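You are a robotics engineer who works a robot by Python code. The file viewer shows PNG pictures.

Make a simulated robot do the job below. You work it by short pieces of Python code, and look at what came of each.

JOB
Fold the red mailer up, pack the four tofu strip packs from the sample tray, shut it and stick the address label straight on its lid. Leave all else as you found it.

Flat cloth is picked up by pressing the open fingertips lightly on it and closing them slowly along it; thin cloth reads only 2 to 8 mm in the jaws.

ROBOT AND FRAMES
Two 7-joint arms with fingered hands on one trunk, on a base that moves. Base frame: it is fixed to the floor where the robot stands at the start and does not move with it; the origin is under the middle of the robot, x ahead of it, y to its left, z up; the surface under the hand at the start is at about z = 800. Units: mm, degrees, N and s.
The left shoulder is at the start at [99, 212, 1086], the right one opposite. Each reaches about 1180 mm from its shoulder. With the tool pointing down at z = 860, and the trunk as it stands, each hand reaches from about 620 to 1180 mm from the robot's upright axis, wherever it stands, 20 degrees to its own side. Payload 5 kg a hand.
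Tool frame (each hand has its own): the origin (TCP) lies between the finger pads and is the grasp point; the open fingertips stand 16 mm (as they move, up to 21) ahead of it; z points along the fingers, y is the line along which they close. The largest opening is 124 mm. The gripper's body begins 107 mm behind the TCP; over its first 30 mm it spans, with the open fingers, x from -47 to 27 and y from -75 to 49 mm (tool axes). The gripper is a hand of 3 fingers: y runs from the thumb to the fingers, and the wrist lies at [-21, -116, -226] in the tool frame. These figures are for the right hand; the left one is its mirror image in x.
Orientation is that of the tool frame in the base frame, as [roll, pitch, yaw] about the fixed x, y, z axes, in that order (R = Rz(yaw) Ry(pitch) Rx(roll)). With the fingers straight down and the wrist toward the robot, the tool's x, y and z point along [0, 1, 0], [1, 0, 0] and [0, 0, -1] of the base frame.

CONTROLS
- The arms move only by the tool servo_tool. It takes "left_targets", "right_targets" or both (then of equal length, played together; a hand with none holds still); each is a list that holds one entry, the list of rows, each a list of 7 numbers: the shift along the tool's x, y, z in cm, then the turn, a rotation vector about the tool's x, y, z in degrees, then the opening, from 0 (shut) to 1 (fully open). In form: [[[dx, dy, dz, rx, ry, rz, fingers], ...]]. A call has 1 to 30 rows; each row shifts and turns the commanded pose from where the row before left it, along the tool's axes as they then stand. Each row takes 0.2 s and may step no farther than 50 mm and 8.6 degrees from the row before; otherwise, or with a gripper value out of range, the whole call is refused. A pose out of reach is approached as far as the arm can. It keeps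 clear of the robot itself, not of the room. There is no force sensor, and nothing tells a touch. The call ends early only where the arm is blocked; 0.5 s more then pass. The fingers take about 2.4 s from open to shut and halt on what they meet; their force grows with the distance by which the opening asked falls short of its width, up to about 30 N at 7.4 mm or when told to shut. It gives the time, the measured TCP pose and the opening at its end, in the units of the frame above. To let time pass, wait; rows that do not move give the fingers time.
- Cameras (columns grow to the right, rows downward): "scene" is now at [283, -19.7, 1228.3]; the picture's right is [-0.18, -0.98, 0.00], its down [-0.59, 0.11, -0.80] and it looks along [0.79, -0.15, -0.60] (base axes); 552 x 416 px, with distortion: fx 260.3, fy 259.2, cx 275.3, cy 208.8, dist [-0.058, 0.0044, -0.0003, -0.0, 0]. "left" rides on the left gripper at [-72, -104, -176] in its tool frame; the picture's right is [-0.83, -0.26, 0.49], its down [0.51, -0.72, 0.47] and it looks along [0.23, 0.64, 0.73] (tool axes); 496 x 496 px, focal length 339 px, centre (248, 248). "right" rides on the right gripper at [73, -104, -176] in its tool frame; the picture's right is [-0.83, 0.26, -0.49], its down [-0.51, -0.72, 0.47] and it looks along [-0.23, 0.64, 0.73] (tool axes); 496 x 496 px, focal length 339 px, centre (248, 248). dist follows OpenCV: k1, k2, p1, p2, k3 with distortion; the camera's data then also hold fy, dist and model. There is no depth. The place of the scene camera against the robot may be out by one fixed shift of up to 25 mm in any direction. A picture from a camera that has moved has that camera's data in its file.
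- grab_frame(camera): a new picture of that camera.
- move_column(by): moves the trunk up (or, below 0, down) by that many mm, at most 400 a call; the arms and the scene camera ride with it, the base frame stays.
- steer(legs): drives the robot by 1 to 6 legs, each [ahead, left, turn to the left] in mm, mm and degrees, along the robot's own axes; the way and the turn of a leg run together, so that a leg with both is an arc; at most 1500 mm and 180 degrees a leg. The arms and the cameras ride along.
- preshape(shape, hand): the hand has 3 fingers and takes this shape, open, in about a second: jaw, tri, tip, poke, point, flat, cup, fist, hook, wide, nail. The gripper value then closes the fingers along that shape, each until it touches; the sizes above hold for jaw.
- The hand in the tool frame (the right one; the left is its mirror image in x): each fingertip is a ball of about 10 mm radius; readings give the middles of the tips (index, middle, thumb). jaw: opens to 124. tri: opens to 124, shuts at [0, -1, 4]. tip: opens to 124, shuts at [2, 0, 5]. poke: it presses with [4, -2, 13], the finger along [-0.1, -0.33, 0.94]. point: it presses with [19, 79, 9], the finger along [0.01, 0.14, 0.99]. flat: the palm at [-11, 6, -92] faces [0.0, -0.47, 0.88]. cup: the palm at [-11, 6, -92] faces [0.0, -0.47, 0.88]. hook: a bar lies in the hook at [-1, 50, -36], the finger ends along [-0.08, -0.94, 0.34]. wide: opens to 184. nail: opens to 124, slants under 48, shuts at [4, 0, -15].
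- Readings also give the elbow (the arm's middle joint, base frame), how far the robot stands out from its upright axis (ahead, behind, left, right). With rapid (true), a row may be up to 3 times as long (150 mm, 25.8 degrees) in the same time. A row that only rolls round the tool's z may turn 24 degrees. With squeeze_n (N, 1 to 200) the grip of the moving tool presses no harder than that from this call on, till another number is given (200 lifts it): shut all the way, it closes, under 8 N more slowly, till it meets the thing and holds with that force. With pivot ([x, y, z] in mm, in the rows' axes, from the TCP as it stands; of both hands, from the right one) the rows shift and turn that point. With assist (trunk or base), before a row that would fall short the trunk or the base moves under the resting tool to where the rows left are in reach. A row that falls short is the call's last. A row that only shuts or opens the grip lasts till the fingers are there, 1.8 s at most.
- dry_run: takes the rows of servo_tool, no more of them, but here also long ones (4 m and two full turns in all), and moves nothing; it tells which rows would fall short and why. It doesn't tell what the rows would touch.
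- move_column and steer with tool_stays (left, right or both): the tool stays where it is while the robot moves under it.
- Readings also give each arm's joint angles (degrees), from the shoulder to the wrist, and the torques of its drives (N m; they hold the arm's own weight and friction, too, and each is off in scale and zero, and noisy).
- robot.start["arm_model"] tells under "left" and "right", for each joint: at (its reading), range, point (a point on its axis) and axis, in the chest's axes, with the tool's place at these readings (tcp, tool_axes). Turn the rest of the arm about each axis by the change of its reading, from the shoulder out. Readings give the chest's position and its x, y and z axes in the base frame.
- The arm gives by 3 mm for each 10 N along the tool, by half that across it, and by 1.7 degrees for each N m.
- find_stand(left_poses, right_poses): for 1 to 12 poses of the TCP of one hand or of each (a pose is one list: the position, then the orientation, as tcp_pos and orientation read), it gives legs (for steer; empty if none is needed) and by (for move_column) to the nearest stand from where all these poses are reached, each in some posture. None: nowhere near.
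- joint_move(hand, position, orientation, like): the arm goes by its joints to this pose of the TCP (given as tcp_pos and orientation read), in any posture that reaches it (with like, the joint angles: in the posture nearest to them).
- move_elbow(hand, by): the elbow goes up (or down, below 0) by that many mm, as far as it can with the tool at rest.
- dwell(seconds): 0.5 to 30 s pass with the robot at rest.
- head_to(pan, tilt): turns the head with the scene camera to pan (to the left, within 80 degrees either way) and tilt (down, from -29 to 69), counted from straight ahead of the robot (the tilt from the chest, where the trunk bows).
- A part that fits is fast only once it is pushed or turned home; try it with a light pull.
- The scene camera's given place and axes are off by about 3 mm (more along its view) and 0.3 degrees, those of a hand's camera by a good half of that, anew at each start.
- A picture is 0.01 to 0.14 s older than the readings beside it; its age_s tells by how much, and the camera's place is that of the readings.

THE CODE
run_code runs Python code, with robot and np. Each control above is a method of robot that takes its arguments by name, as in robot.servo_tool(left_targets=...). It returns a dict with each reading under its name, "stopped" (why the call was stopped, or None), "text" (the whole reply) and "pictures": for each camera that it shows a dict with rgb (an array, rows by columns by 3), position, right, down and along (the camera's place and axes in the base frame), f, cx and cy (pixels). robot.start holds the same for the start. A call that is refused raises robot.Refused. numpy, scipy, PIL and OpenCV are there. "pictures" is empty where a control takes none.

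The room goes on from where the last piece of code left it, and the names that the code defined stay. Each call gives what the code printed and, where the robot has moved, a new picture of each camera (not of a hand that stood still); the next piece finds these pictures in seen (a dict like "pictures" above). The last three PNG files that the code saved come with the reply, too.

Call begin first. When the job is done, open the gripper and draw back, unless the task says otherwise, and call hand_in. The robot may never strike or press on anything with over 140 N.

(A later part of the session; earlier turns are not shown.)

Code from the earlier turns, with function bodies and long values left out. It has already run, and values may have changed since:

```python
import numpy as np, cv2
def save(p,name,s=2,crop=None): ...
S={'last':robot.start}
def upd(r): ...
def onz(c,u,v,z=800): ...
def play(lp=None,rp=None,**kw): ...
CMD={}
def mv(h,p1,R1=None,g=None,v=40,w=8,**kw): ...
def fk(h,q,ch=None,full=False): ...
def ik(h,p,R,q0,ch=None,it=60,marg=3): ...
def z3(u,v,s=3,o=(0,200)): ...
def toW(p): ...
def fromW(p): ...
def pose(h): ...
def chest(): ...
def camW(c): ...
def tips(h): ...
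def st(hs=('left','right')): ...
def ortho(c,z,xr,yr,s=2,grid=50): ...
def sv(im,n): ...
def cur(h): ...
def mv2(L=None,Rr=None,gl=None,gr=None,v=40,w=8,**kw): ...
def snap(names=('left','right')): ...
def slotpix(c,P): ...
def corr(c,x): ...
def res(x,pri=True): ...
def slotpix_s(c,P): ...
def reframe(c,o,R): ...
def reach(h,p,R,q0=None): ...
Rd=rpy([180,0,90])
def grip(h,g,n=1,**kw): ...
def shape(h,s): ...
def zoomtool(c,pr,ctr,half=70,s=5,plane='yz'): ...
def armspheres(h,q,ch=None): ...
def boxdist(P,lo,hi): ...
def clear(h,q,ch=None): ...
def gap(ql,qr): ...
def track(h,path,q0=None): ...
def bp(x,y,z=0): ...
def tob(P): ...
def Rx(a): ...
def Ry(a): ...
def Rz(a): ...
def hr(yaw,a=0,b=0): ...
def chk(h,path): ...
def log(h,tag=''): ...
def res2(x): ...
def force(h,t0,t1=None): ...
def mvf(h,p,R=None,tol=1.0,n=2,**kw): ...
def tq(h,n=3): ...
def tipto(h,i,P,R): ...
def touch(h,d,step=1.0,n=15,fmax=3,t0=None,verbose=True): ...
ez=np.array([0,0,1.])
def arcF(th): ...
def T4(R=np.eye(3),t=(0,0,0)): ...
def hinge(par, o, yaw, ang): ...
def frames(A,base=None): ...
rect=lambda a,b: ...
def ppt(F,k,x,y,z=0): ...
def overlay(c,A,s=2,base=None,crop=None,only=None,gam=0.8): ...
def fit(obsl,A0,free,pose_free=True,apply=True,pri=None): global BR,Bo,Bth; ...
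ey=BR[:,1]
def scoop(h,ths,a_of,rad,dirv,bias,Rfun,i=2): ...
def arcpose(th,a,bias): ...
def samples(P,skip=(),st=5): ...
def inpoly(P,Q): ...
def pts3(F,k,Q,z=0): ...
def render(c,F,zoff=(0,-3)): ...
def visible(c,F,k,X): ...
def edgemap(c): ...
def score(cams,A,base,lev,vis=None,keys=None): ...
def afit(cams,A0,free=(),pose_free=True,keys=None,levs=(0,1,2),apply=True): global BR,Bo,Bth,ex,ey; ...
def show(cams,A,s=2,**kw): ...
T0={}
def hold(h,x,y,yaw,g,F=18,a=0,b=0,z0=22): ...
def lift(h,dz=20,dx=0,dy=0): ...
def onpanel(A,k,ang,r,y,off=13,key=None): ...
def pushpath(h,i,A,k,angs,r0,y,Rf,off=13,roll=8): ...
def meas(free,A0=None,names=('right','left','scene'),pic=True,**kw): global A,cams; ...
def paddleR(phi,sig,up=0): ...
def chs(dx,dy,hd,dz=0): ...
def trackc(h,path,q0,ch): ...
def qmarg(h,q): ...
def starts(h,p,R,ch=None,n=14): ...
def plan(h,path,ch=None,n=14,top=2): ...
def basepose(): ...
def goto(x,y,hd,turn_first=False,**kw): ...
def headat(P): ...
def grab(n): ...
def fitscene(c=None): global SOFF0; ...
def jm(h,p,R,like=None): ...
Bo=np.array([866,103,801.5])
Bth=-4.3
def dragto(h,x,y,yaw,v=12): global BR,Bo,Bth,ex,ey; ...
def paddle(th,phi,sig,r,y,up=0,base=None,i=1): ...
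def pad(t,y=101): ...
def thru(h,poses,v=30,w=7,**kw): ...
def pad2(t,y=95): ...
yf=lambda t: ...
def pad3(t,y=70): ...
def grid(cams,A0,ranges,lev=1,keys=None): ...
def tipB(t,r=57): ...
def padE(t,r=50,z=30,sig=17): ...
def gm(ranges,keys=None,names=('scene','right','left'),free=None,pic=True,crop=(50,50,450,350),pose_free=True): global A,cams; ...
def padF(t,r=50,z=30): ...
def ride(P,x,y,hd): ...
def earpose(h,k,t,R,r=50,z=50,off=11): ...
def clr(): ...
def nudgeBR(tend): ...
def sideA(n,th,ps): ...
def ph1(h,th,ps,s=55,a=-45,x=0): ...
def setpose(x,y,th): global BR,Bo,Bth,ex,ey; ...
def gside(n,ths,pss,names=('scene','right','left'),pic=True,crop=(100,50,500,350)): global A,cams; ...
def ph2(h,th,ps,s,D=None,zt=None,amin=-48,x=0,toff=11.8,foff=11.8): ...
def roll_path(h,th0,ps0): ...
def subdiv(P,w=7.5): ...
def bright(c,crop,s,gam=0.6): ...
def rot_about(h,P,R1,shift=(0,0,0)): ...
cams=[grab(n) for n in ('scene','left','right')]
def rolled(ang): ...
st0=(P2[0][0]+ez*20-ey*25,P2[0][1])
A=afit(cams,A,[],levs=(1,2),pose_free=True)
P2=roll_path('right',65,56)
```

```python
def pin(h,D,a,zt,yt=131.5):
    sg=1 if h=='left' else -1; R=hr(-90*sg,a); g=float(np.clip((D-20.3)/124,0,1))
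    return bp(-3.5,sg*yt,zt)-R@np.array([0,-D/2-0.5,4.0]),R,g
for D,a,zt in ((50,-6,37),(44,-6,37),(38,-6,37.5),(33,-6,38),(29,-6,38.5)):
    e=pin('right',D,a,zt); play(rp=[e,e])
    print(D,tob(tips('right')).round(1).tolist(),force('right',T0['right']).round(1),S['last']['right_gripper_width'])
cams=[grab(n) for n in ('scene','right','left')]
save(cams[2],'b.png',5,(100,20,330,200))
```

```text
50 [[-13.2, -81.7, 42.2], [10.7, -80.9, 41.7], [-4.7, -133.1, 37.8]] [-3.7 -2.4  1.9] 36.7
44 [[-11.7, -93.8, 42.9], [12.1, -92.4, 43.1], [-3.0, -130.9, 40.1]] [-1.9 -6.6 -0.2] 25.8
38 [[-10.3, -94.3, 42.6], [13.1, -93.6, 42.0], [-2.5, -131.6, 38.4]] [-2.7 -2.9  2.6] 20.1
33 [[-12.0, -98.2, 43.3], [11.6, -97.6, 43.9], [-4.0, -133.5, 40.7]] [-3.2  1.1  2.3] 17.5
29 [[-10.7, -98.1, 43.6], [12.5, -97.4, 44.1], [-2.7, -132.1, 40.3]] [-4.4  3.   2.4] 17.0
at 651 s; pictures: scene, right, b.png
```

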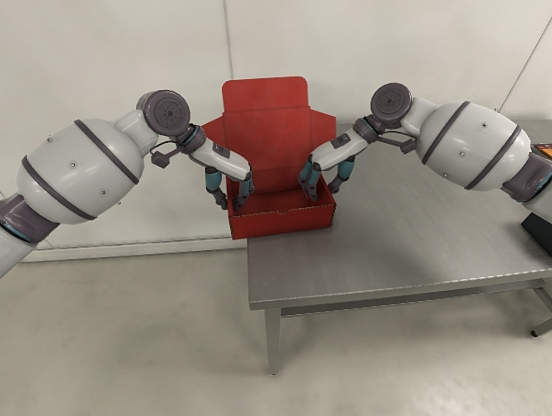

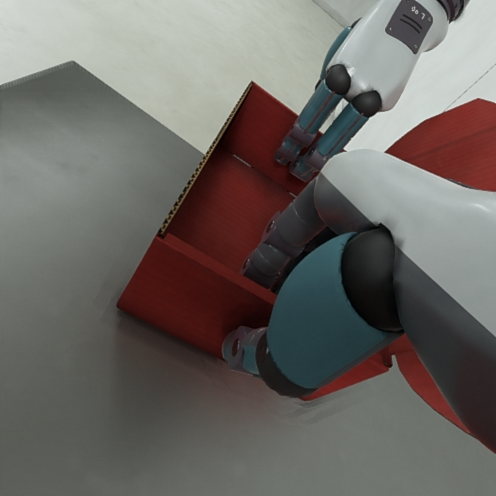

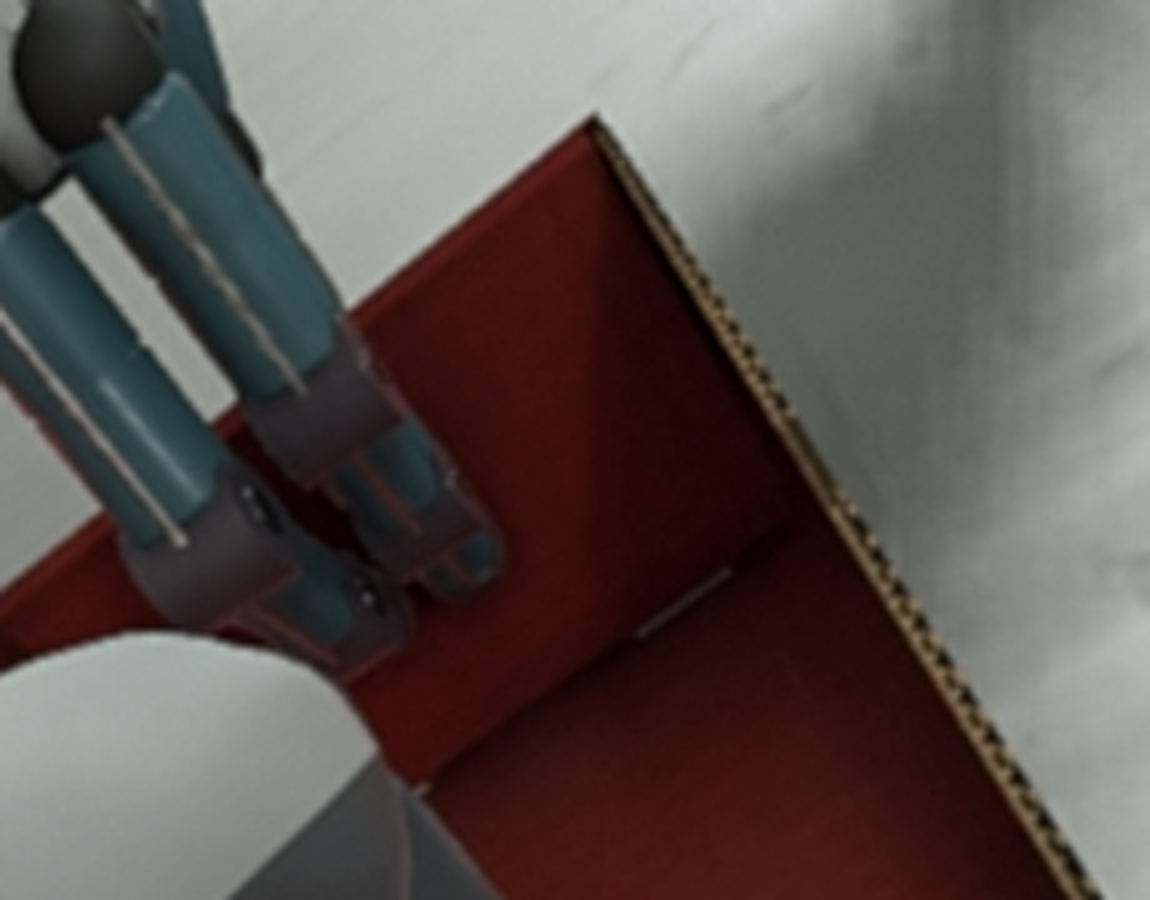

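```python
for a in (-9,-12,-15):
    Pt=tips('right')[2]
    p,R=rot_about('right',Pt,hr(90,a),-ey*0.8)
    play(rp=[(p,R,0.03)]*2)
    print(a,tob(tips('right')).round(1).tolist(),force('right',T0['right']).round(1),S['last']['right_gripper_width'])
    if S['last']['right_gripper_width']<11: break
cams=[grab(n) for n in ('scene','right','left')]
save(cams[2],'b.png',5,(100,20,330,200))
```

```text
-9 [[-10.5, -101.6, 42.5], [12.6, -100.9, 43.2], [-2.5, -135.4, 37.7]] [-3.9  3.2  0.5] 16.9
-12 [[-10.2, -101.4, 44.8], [12.4, -101.3, 45.1], [-1.5, -133.7, 39.0]] [-2.3 -0.9 -0.2] 14.9
-15 [[-8.6, -105.1, 47.5], [14.3, -104.9, 48.3], [-0.6, -133.0, 42.3]] [-2.8 -0.6 -1.4] 13.9
at 654 s; pictures: scene, right, b.png
```

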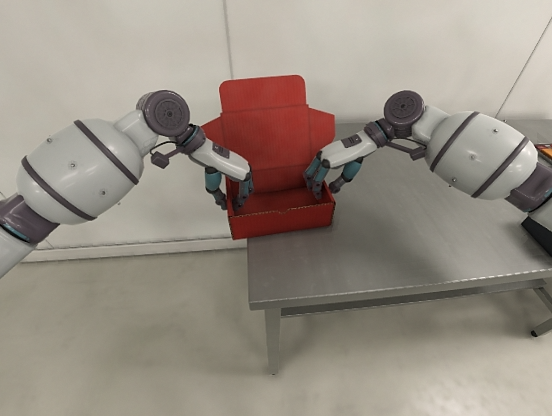

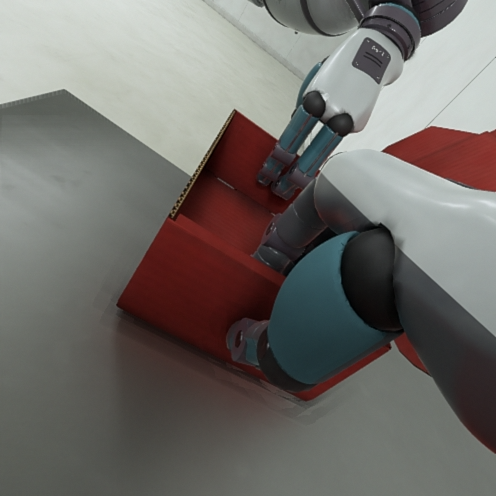

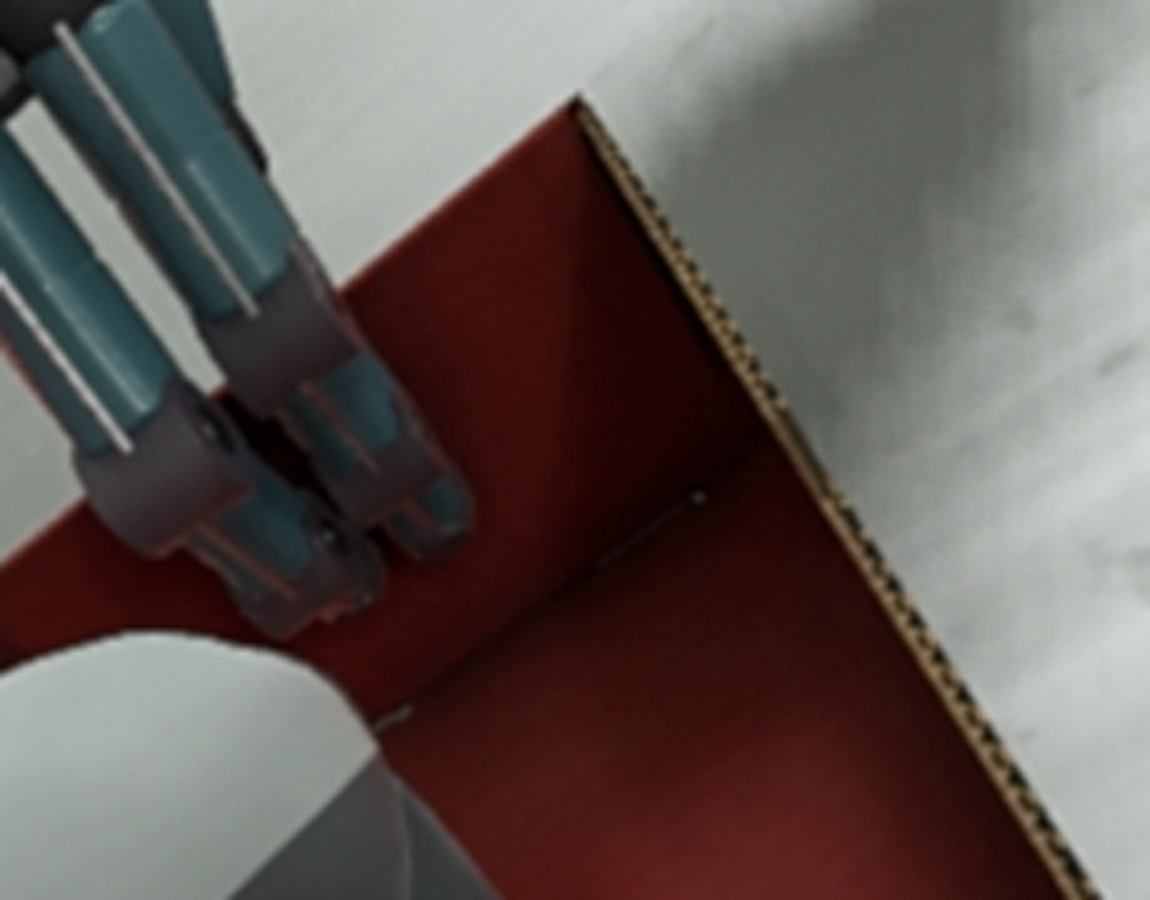

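```python
for a,dz in ((-10,-1),(-5,-1),(0,-1),(3,-0.5)):
    Pt=tips('right')[2]
    p,R=rot_about('right',Pt,hr(90,a),ez*dz+ey*0.6)
    play(rp=[(p,R,0.0)]*2)
    print(a,tob(tips('right')).round(1).tolist(),force('right',T0['right']).round(1),S['last']['right_gripper_width'])
cams=[grab(n) for n in ('scene','right','left')]
save(cams[2],'b.png',5,(100,20,330,200))
```

```text
-10 [[-9.7, -109.0, 44.5], [13.6, -108.1, 44.7], [-1.1, -131.9, 41.5]] [-2.3 -4.3  0.5] 13.9
-5 [[-12.4, -109.3, 40.4], [10.8, -107.4, 40.8], [-4.1, -131.3, 39.5]] [-1.5 -3.   1.2] 12.7
0 [[-11.5, -108.8, 39.9], [12.2, -106.1, 41.4], [-3.2, -130.7, 41.0]] [-3.1 -2.1  4.5] 12.2
3 [[-11.9, -108.5, 39.3], [11.7, -107.4, 40.8], [-3.7, -132.0, 41.7]] [-3.6 -1.9  7.1] 12.1
at 657 s; pictures: scene, right, b.png
```

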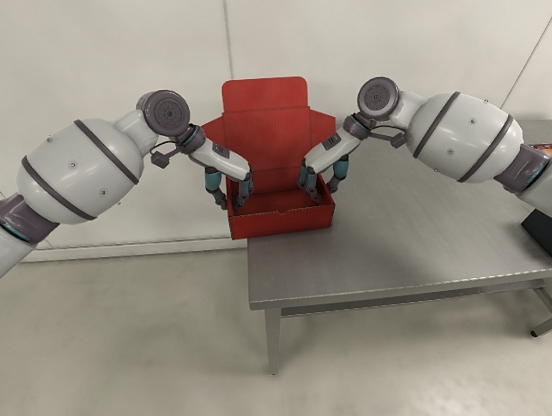

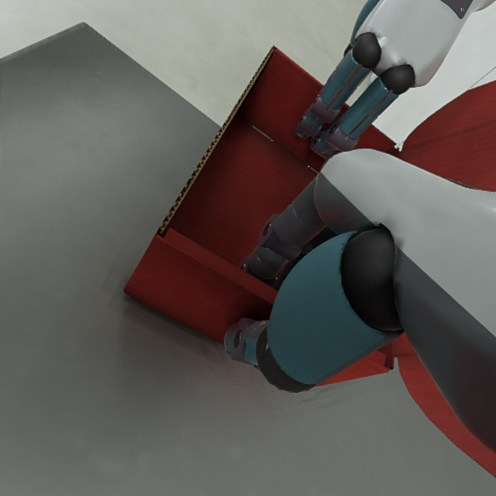

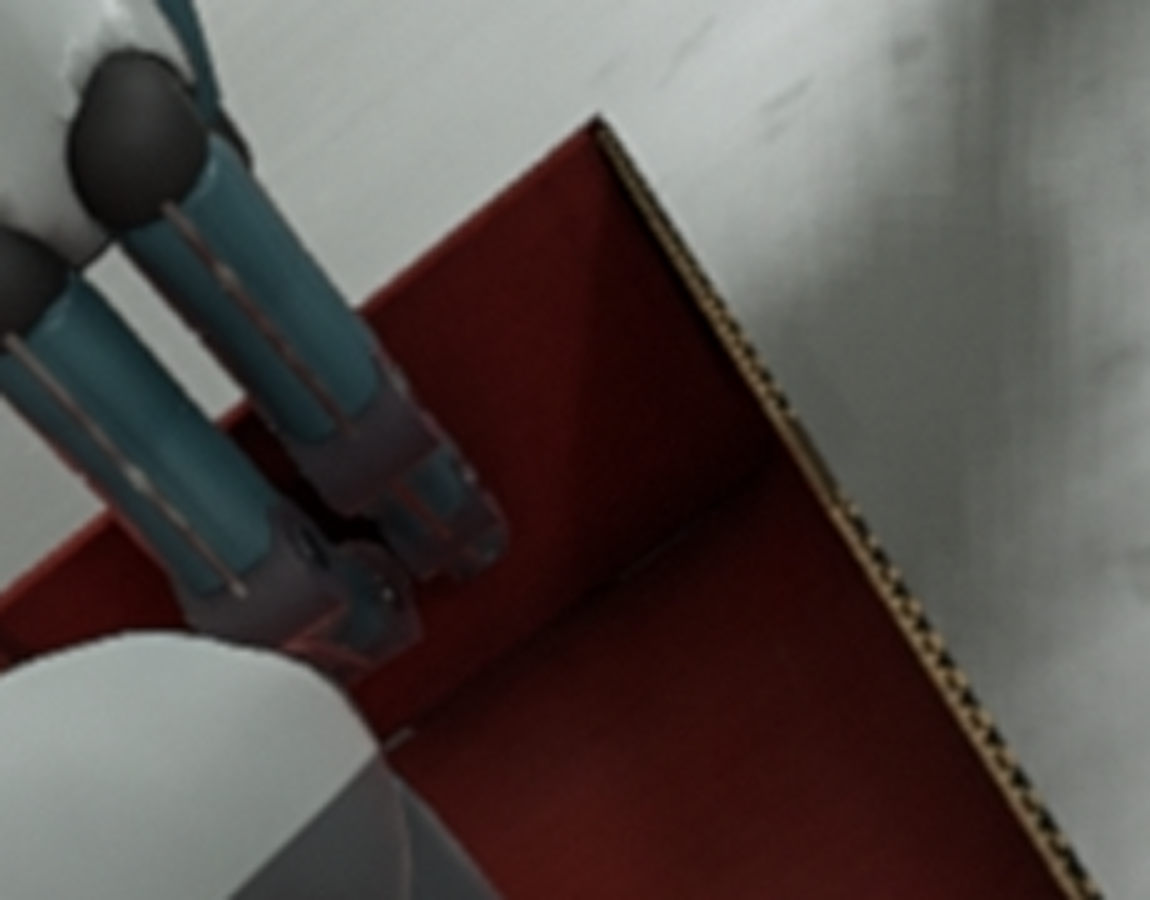

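```python
grip('right',0.12,2); grip('right',0.25,2); grip('right',0.4,2)
lift('right',100); 
cams=[grab(n) for n in ('scene','right','left')]
A=sideA('R',90,180); A=afit(cams,A,['F','B','lid'],levs=(1,2))
save(cams[2],'b.png',5,(100,20,330,200)); sv(np.hstack([overlay(c,A,1.8) for c in cams[1:]]),'a.png')
```

```text
shift [ 0.  -2.7  0.3] {'F': 90.6, 'B': 86.7, 'lid': -23.9} score 1768
Bo [859.6 284.3 801.5] 4.6
at 661 s; pictures: scene, right, b.png, a.png
```

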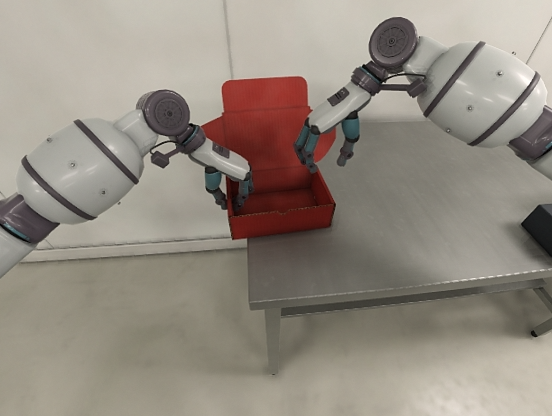

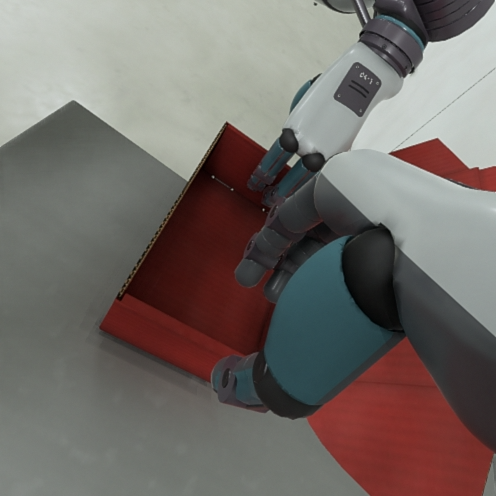

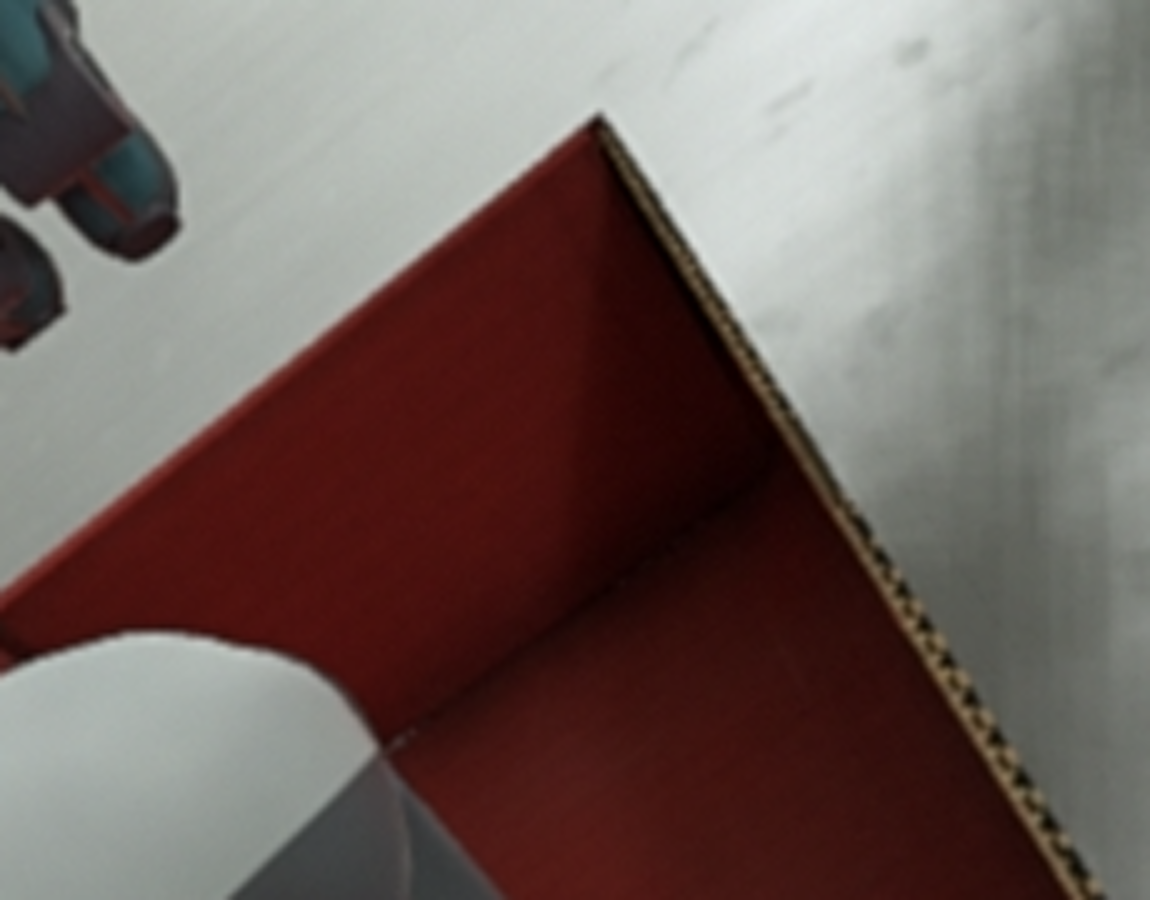

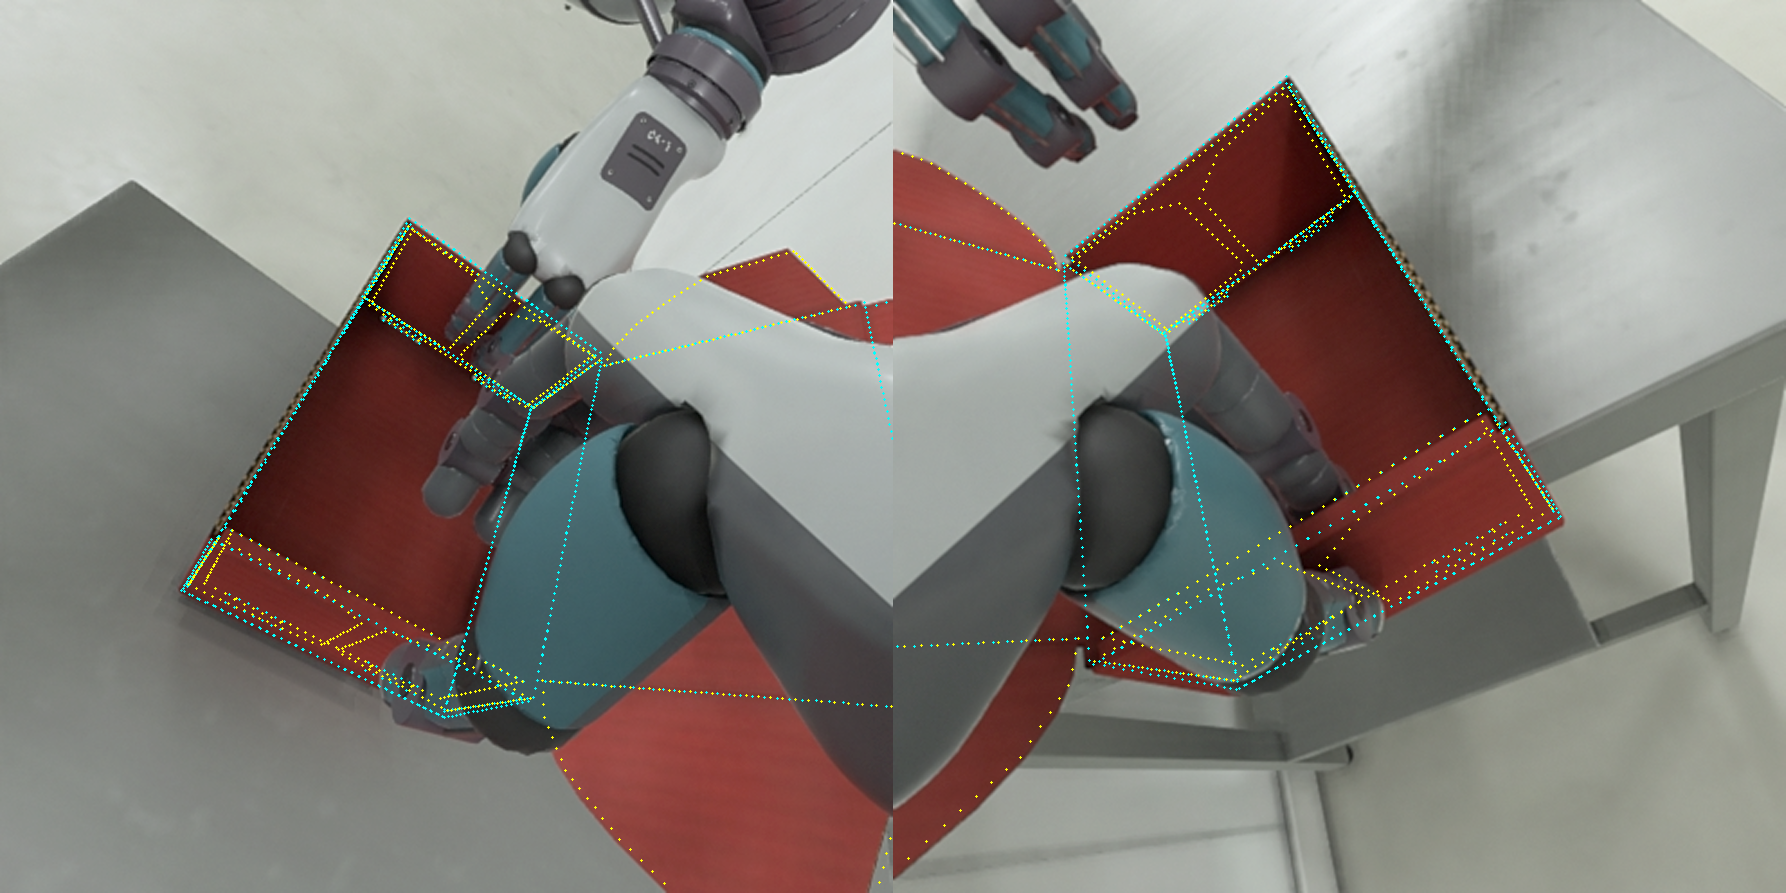

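```python
print([k for k in S['last'].keys()]); print({k:v for k,v in S['last'].items() if 'stand' in k or 'out' in k or 'chest' in k})
setpose(859.6,285.5,4.5)
tgt=(np.array([800,-200,1120.]),Rz(50)@Rd)
chk('right',[(cur('right')[0]+ez*90,cur('right')[1]),tgt])
p,R=cur('left'); Bn=np.array([880,130,801.5]); D=Rz(0-Bth); chk('left',[(Bn+D@(p-Bo),D@R)])
```

```text
['stopped', 'text', 'clock', 'left_tcp_pos', 'left_orientation', 'left_gripper_width', 'left_shape', 'left_fingertips', 'left_joint angles', 'left_joint torques', 'left_elbow', 'right_tcp_pos', 'right_orientation', 'right_gripper_width', 'right_shape', 'right_fingertips', 'right_joint angles', 'right_joint torques', 'right_elbow', "right joints allow a turn about the tool's z of", 'trunk travel left (down, up)', 'robot x, y, heading', 'stands out', 'chest position', 'chest axes', 'head pan, tilt', 'pictures']
{"right joints allow a turn about the tool's z of": [200.0, -130.0], 'stands out': [800.0, 284.0, 555.0, 651.0], 'chest position': [348.9, 566.6, 1170.1], 'chest axes': [[0.8308, -0.1512, -0.5356], [0.1791, 0.9838, 0.0], [0.5269, -0.0959, 0.8445]]}
right err 0.0 {'table': 216, 'disp': 157, 'card': 314} gap 203 [105, 84, -48, 94, 111, -84, -33]
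left err 0.0 {'table': 93, 'disp': 530, 'card': 774} gap 34 [97, 18, -62, 86, 82, -79, -35]
at 661 s; pictures: none, as the robot has not moved
```

```python
print(S['last']['trunk travel left (down, up)'])
thru('right',[(cur('right')[0]+ez*90,cur('right')[1]),tgt],v=40,w=8); clr()
lift('left',1.5)
p,R=cur('left'); Bn=np.array([880,130,801.5]); D=Rz(0-Bth); chk('left',[(Bn+D@(p-Bo),D@R)])
dragto('left',880,130,0); st()
meas(['F','B','lid'],names=('right','left','scene'))
```

```text
[-354.0, 210.0]
{'left': {'table': 121, 'disp': 678, 'card': 928}, 'right': {'table': 366, 'disp': 286, 'card': 313}}
left err 0.0 {'table': 97, 'disp': 530, 'card': 775} gap 429 [97, 18, -62, 87, 82, -79, -35]
left [879.2 245.  848.8] [-175.7   -0.3   -0.5] w 1.6 jaw q [97, 18, -62, 86, 82, -79, -35] el [625. 678. 974.] tips [[870.5, 235.0, 843.3], [895.6, 234.1, 842.7], [879.7, 258.1, 846.6]]
right [ 801.1 -201.7 1121.6] [1.800e+02 1.000e-01 1.401e+02] w 48.6 jaw q [104, 84, -46, 94, 111, -85, -33] el [ 345. -357. 1161.] tips [[815.9, -169.7, 1116.6], [835.0, -184.3, 1117.2], [778.0, -229.4, 1117.4]]
t 667.8 stopped None
shift [2.9 1.3 0.7] {'F': 90.6, 'B': 88.6, 'lid': -25.4} score 2110
Bo [883.  131.3 801.5] 0.7
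at 668 s; pictures: scene, right, left, a.png
```

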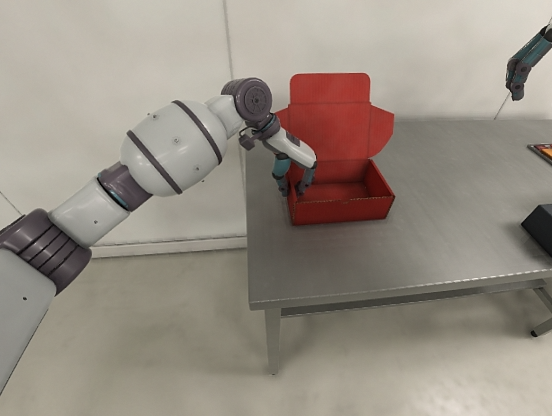

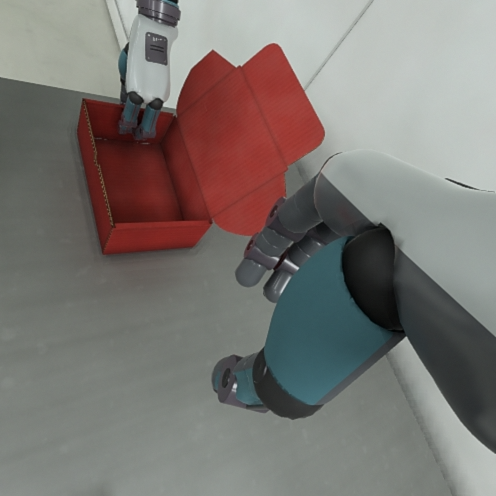

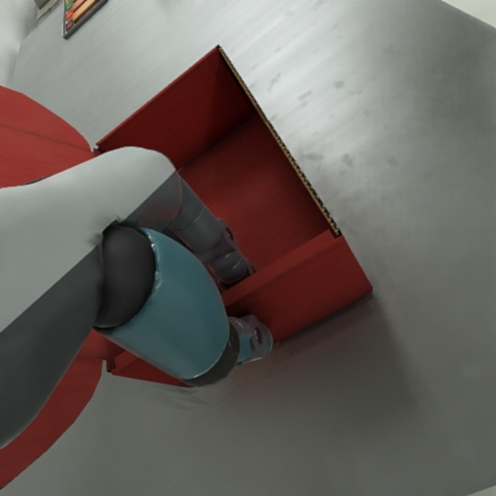

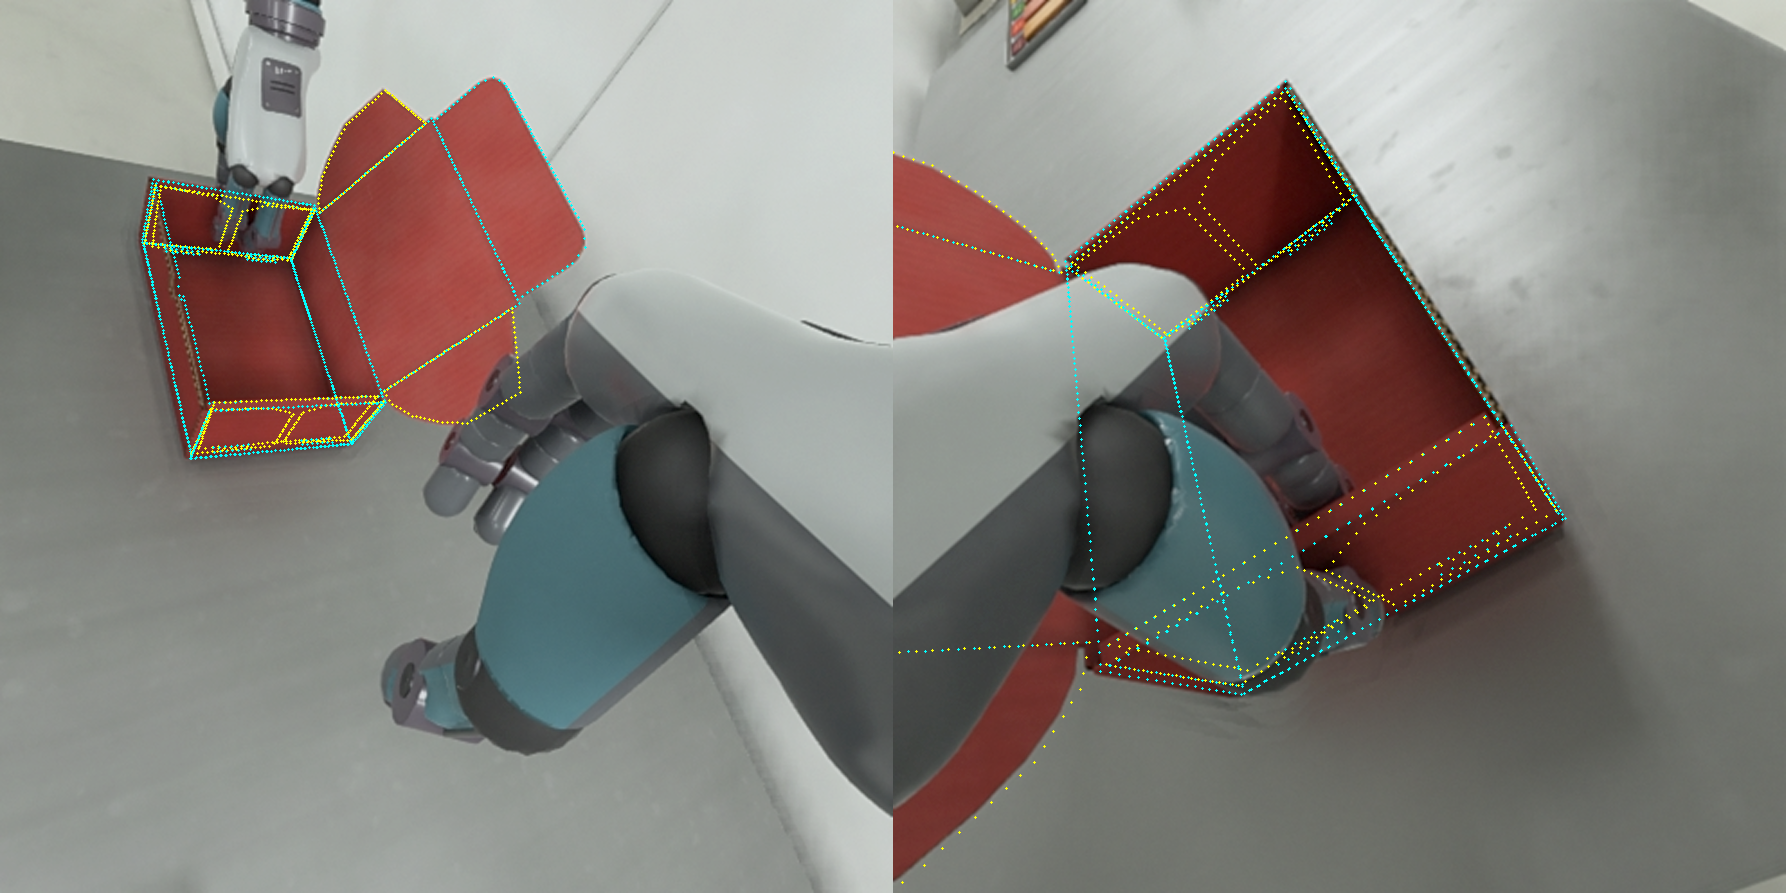

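```python
grip('left',0.3,2); p,R=cur('left'); mv('left',p+ez*130,hr(-90))
print(chest(),basepose())
upd(robot.move_column(by=200)); CMD.clear(); print(chest(),basepose(),S['last']['stands out'],S['last']['trunk travel left (down, up)']); st()
```

```text
(array([ 205.94960243,  320.27071558, 1169.7       ]), array([[ 8.42584249e-01, -6.07560157e-02,  5.35126611e-01],
       [ 5.13461359e-02,  9.98152641e-01,  3.24789157e-02],
       [-5.36111330e-01,  1.10460926e-04,  8.44147280e-01]])) (np.float64(138.00075092646568), np.float64(316.8643128276385), 3.700000000000001)
(array([ 130.74449726,  315.80281258, 1374.1       ]), array([[ 9.85493183e-01, -6.08460851e-02,  1.58432765e-01],
       [ 6.01221203e-02,  9.98147116e-01,  9.36299184e-03],
       [-1.58708909e-01,  2.98149150e-04,  9.87325374e-01]])) (np.float64(138.29209121043857), np.float64(316.9358728649121), 3.700000000000001) [822.0, 260.0, 360.0, 769.0] [-554.0, 10.0]
left [ 880.9  244.1 1176. ] [-179.9    0.2    0.8] w 35.7 jaw q [78, 10, -47, 73, 80, -90, -40] el [ 581.  610. 1220.] tips [[873.7, 215.9, 1171.1], [897.2, 216.3, 1171.1], [880.7, 274.1, 1172.8]]
right [ 802.2 -199.7 1320.5] [-1.799e+02  1.000e-01  1.401e+02] w 48.6 jaw q [70, 68, -26, 84, 97, -95, -34] el [ 370. -319. 1303.] tips [[816.9, -167.7, 1315.4], [836.1, -182.3, 1316.1], [779.0, -227.4, 1316.4]]
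t 674.2 stopped None
at 674 s; pictures: scene, right, left
```

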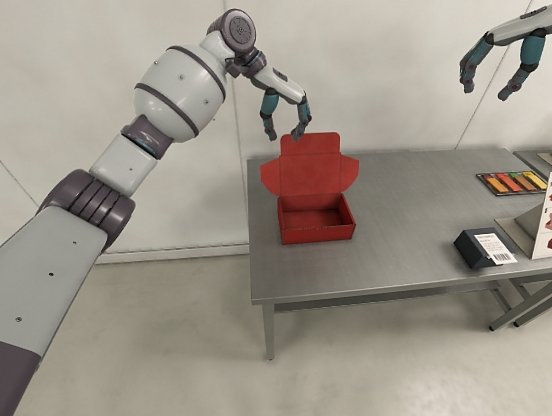

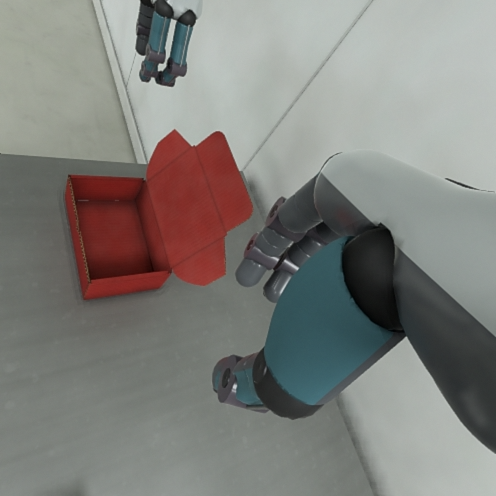

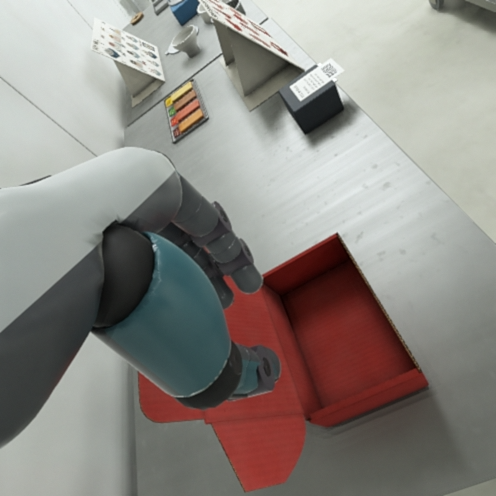

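```python
bx,by,bh=basepose(); c_,R_=chest(); cp=Rz(-bh)@(c_-np.array([bx,by,0])); cR=Rz(-bh)@R_; print(cp.round())
import time; t0=time.time()
def pickpath(yaw,ys=(-732,-962)):
    R=Rz(yaw)@Rd
    return [(np.array([1042,ys[0],950.]),R),(np.array([1042,ys[0],815.]),R),(np.array([1042,ys[1],815.]),R),(np.array([1042,ys[1],950.]),R)]
for base in ((200,-450,-25),(200,-600,-20),(200,-750,-10)):
    print('L',base); plan('left',pickpath(-90),chs(*base),n=8,top=2)
for base in ((200,-550,0),(200,-700,0),(200,-450,-10)):
    print('R',base); plan('right',pickpath(90),chs(*base),n=8,top=2)
print(time.time()-t0)
```

```text
[-8.000e+00 -1.000e+00  1.374e+03]
L (200, -450, -25)
   left err 87.7 marg 3 {'table': 61, 'disp': 169, 'card': -23} [73, -20, 56, 50, 161, 90, 93] -> [86, -20, 90, 20, 128, 63, 104]
   left err 91.2 marg 11 {'table': 61, 'disp': 214, 'card': 14} [103, 18, -136, 51, -13, 39, 109] -> [87, -2, -99, 20, -52, 51, 123]
L (200, -600, -20)
   left err 32.6 marg 3 {'table': 61, 'disp': 245, 'card': 22} [109, 24, -144, 61, -4, 38, 96] -> [89, -8, -144, 5, -2, 61, 107]
   left err 32.5 marg 3 {'table': 61, 'disp': 114, 'card': -50} [57, -1, 13, 61, 26, -99, -72] -> [84, -9, 2, 5, 31, -65, -72]
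L (200, -750, -10)
   left err 19.2 marg 3 {'table': 60, 'disp': 146, 'card': -16} [71, 29, -56, 58, 92, -73, -63] -> [85, -8, -58, 5, 92, -71, -78]
   left err 19.2 marg 3 {'table': 60, 'disp': 145, 'card': -17} [70, 29, -55, 58, -89, 73, 117] -> [85, -8, -56, 5, -89, 71, 102]
R (200, -550, 0)
   right err 39.4 marg 4 {'table': 61, 'disp': 332, 'card': -2} [89, 27, -97, 45, 130, -67, -85] -> [87, 22, -102, 6, 141, -90, -112]
   right err 41.9 marg 4 {'table': 61, 'disp': 332, 'card': -10} [84, 27, -84, 45, -62, 71, 98] -> [86, 22, -83, 6, -58, 90, 69]
R (200, -700, 0)
   right err 5.9 marg 15 {'table': 61, 'disp': 332, 'card': 4} [85, 17, -86, 46, 116, -65, -73] -> [84, 30, -83, 40, 120, -75, -88]
   right err 6.0 marg 15 {'table': 61, 'disp': 332, 'card': -17} [76, 15, -61, 46, 93, -75, -70] -> [76, 27, -58, 40, 98, -83, -86]
R (200, -450, -10)
9.642672777175903
at 674 s; pictures: none, as the robot has not moved
```

```python
print(robot.start['stands out'], S['last']['head pan, tilt'])
upd(robot.head_to(pan=0,tilt=68)); c1=grab('scene')
upd(robot.head_to(pan=-75,tilt=35)); c2=grab('scene')
sv(np.vstack([cv2.resize(c['rgb'],None,fx=1.7,fy=1.7,interpolation=cv2.INTER_CUBIC) for c in (c1,c2)]),'a.png')
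sv(ortho(c1,0,(-100,900),(-200,800),0.8,100),'b.png')
```

```text
[888.0, 297.0, 536.0, 742.0] [-8.9, 45.2]
at 677 s; pictures: scene, a.png, b.png
```

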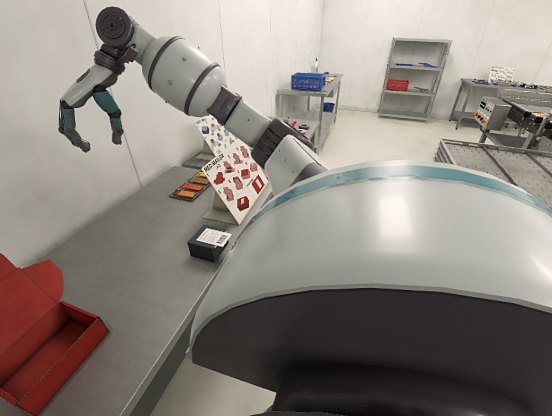

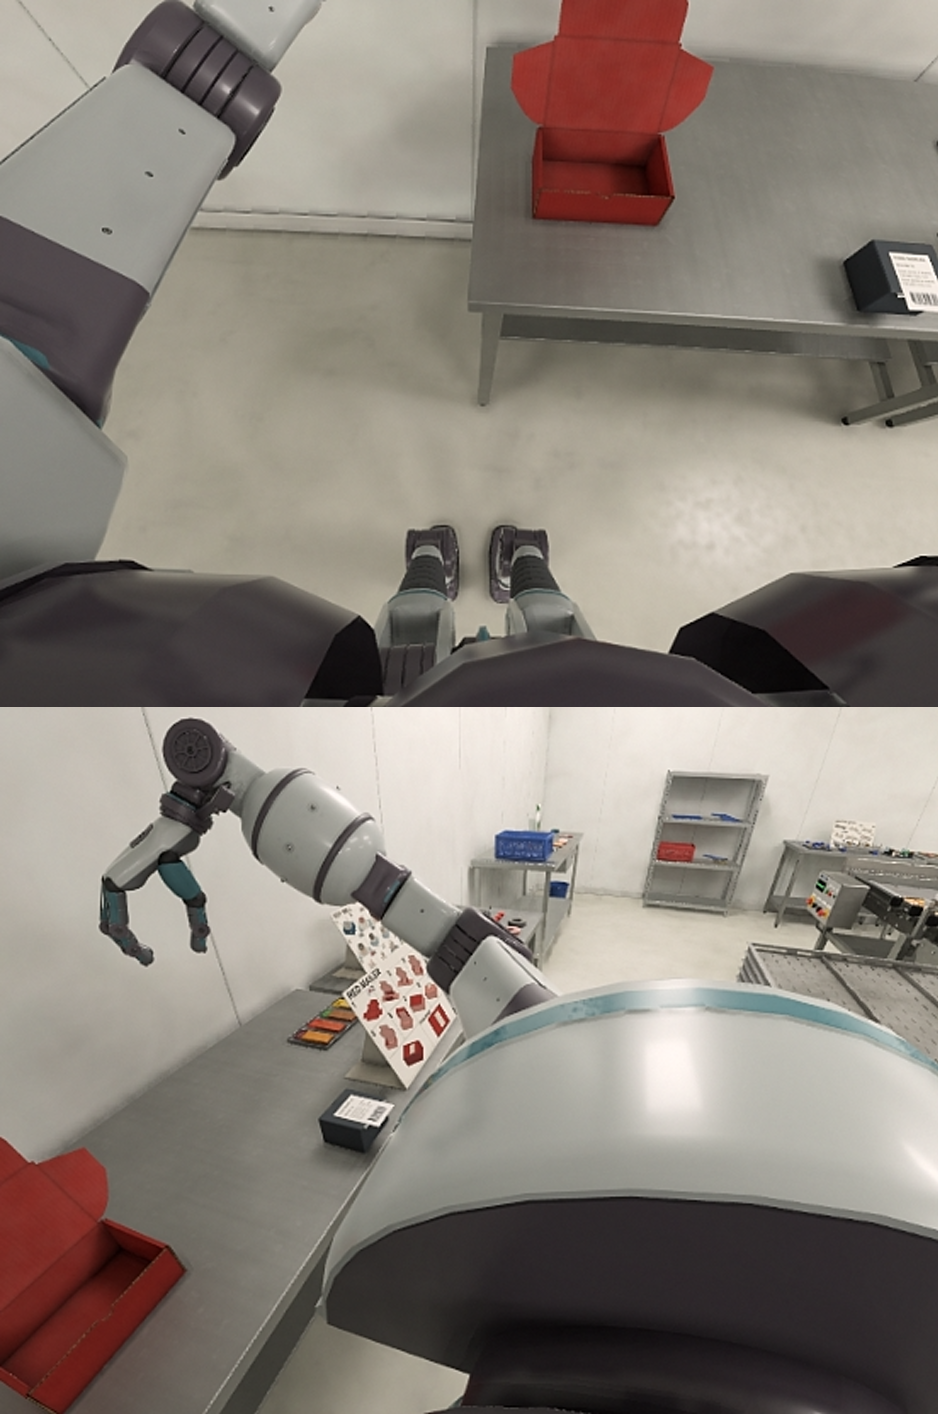

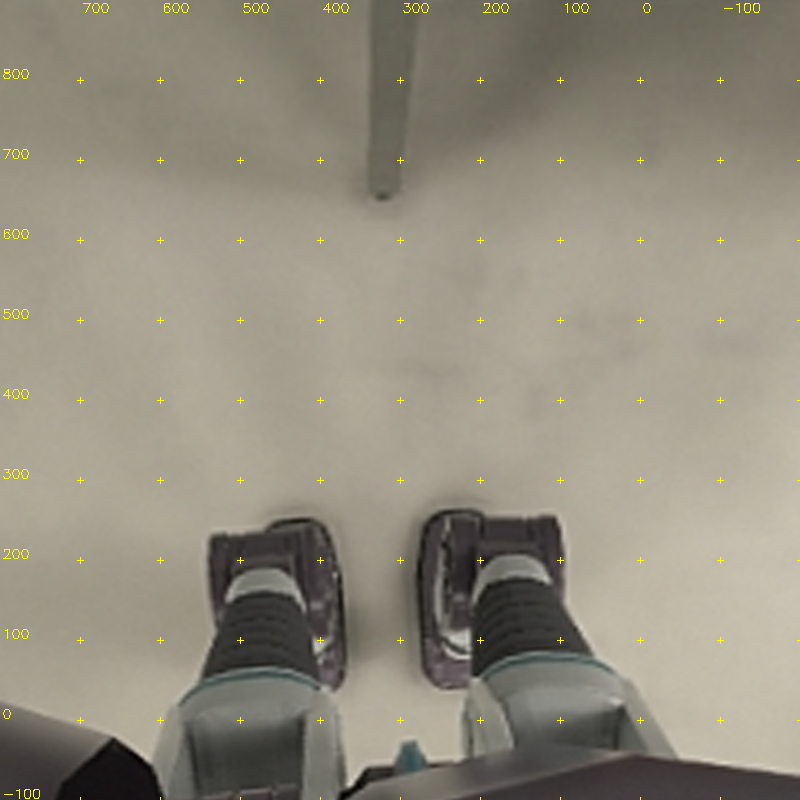

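```python
upd(robot.head_to(pan=-20,tilt=45))
t0=time.time()
for base in ((340,-450,-25),(340,-550,-35),(340,-600,-15),(340,-750,-10)):
    print('L',base); plan('left',pickpath(-90),chs(*base),n=10,top=3)
for base in ((360,-550,0),(360,-700,0),(360,-850,10)):
    print('R',base); plan('right',pickpath(90),chs(*base),n=10,top=3)
print(time.time()-t0)
```

```text
L (340, -450, -25)
   left err 0.2 marg 18 {'table': 60, 'disp': 233, 'card': 55} [84, 35, -90, 82, 93, -45, -24] -> [85, 5, -88, 46, 97, -47, -31]
   left err 0.2 marg 18 {'table': 60, 'disp': 245, 'card': 78} [102, 31, -120, 82, -62, 28, 149] -> [94, 3, -111, 46, -57, 38, 144]
   left err 0.2 marg 17 {'table': 60, 'disp': 158, 'card': 27} [65, 31, -60, 82, 76, -62, -26] -> [75, 2, -63, 46, 74, -58, -32]
L (340, -550, -35)
   left err 0.0 marg 37 {'table': 60, 'disp': 56, 'card': 2} [38, 38, -21, 97, 66, -78, -31] -> [55, 17, -31, 75, 53, -75, -29]
   left err 0.1 marg 17 {'table': 61, 'disp': 245, 'card': 111} [110, 53, -130, 97, 115, -24, -32] -> [104, 28, -124, 75, 122, -25, -27]
   left err 0.1 marg 10 {'table': 60, 'disp': 245, 'card': 111} [88, 59, -99, 97, -83, 38, 156] -> [90, 33, -99, 75, -83, 38, 162]
L (340, -600, -15)
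   left err 0.1 marg 30 {'table': 60, 'disp': 207, 'card': 64} [79, 38, -84, 87, 95, -50, -34] -> [82, 12, -86, 64, 93, -50, -30]
   left err 0.1 marg 27 {'table': 60, 'disp': 245, 'card': 111} [103, 34, -120, 87, -56, 31, 135] -> [99, 9, -117, 64, -53, 33, 141]
   left err 0.1 marg 26 {'table': 60, 'disp': 110, 'card': 0} [59, 31, -51, 87, 76, -70, -36] -> [67, 7, -56, 64, 68, -67, -33]
L (340, -750, -10)
   left err 0.0 marg 33 {'table': 61, 'disp': 235, 'card': 111} [97, 45, -111, 89, 121, -40, -54] -> [98, 21, -114, 77, 120, -35, -41]
   left err 0.0 marg 27 {'table': 61, 'disp': 49, 'card': -44} [46, 27, -26, 89, 69, -88, -50] -> [54, 8, -35, 77, 57, -83, -42]
   left err 0.0 marg 4 {'table': 61, 'disp': 62, 'card': -53} [40, 1, 5, 89, 38, -111, -67] -> [46, -13, -5, 77, 27, -99, -60]
R (360, -550, 0)
   right err 0.0 marg 46 {'table': 61, 'disp': 332, 'card': 32} [86, 47, -94, 86, -64, 56, 115] -> [83, 58, -89, 72, -56, 69, 93]
   right err 0.0 marg 30 {'table': 61, 'disp': 332, 'card': -39} [58, 41, -50, 86, -89, 77, 120] -> [57, 52, -45, 72, -80, 85, 99]
   right err 0.0 marg 23 {'table': 61, 'disp': 332, 'card': 70} [105, 43, -124, 86, -40, 43, 102] -> [101, 56, -119, 72, -38, 61, 84]
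R (360, -700, 0)
   right err 0.0 marg 47 {'table': 61, 'disp': 332, 'card': 20} [75, 35, -77, 86, 97, -60, -49] -> [72, 51, -72, 83, 108, -68, -69]
   right err 0.0 marg 37 {'table': 61, 'disp': 332, 'card': -24} [62, 30, -57, 86, -95, 73, 132] -> [59, 46, -51, 83, -84, 78, 113]
   right err 0.0 marg 28 {'table': 61, 'disp': 332, 'card': 88} [102, 32, -119, 86, 131, -38, -62] -> [99, 50, -114, 83, 133, -52, -80]
R (360, -850, 10)
   right err 0.0 marg 47 {'table': 61, 'disp': 332, 'card': 42} [64, 30, -60, 87, 80, -67, -36] -> [57, 50, -53, 93, 93, -68, -51]
   right err 0.0 marg 19 {'table': 61, 'disp': 332, 'card': -40} [46, 11, -25, 87, 55, -92, -46] -> [38, 29, -14, 93, 68, -96, -56]
   right err 0.0 marg 12 {'table': 61, 'disp': 332, 'card': 111} [112, 23, -135, 87, -30, 23, 117] -> [113, 47, -135, 93, -36, 33, 105]
3.6656394004821777
at 679 s; pictures: scene
```

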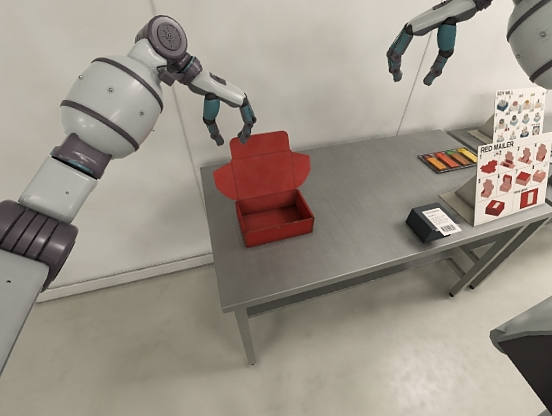

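```python
print(onz(c2,437,142,800).round())
bx,by,bh=basepose()
pL=np.array([bx,by,0])+Rz(bh)@np.array([600,330,1200.]); RL=Rz(bh-55)@Rd
chk('left',[(pL,RL)]); mv('left',pL,RL); st(); clr()
goto(200,-550,-35); st(); clr()
```

```text
[ -403. -2073.   800.]
left err 0.0 {'table': 426, 'disp': 693, 'card': 859} gap 561 [52, 60, -21, 110, 89, -86, -19]
left [ 713.6  684.2 1200.2] [ 1.799e+02 -1.000e-01  3.860e+01] w 35.6 jaw q [52, 60, -20, 110, 89, -86, -19] el [ 307.  949. 1207.] tips [[725.5, 656.9, 1195.0], [743.5, 672.2, 1195.5], [695.1, 707.7, 1196.8]]
right [ 800.2 -201.  1320.2] [-179.9    0.2  140.2] w 48.6 jaw q [70, 68, -26, 84, 97, -95, -34] el [ 370. -319. 1303.] tips [[814.9, -169.0, 1315.1], [834.0, -183.6, 1315.8], [777.1, -228.8, 1316.1]]
t 682.6 stopped None
{'left': {'table': 554, 'disp': 1043, 'card': 1243}, 'right': {'table': 498, 'disp': 402, 'card': 430}}
base [ 195.1 -554.1  -34.7] None
left [ 879.2 -619.8 1200.3] [ 1.799e+02 -1.000e-01  6.000e-01] w 35.6 jaw q [52, 60, -20, 110, 89, -86, -19] el [ 720. -165. 1206.] tips [[871.8, -648.6, 1195.1], [895.4, -647.6, 1195.6], [879.1, -589.8, 1196.9]]
right [  404.  -1371.   1321.3] [-179.8    0.3  102.1] w 48.6 jaw q [70, 68, -26, 84, 97, -95, -34] el [  -12. -1205.  1306.] tips [[435.3, -1354.9, 1316.1], [441.4, -1378.1, 1316.9], [368.7, -1378.6, 1317.2]]
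t 692.6 stopped None
{'left': {'table': 346, 'disp': 293, 'card': 191}, 'right': {'table': 671, 'disp': 750, 'card': 584}}
at 693 s; pictures: scene, right, left
```

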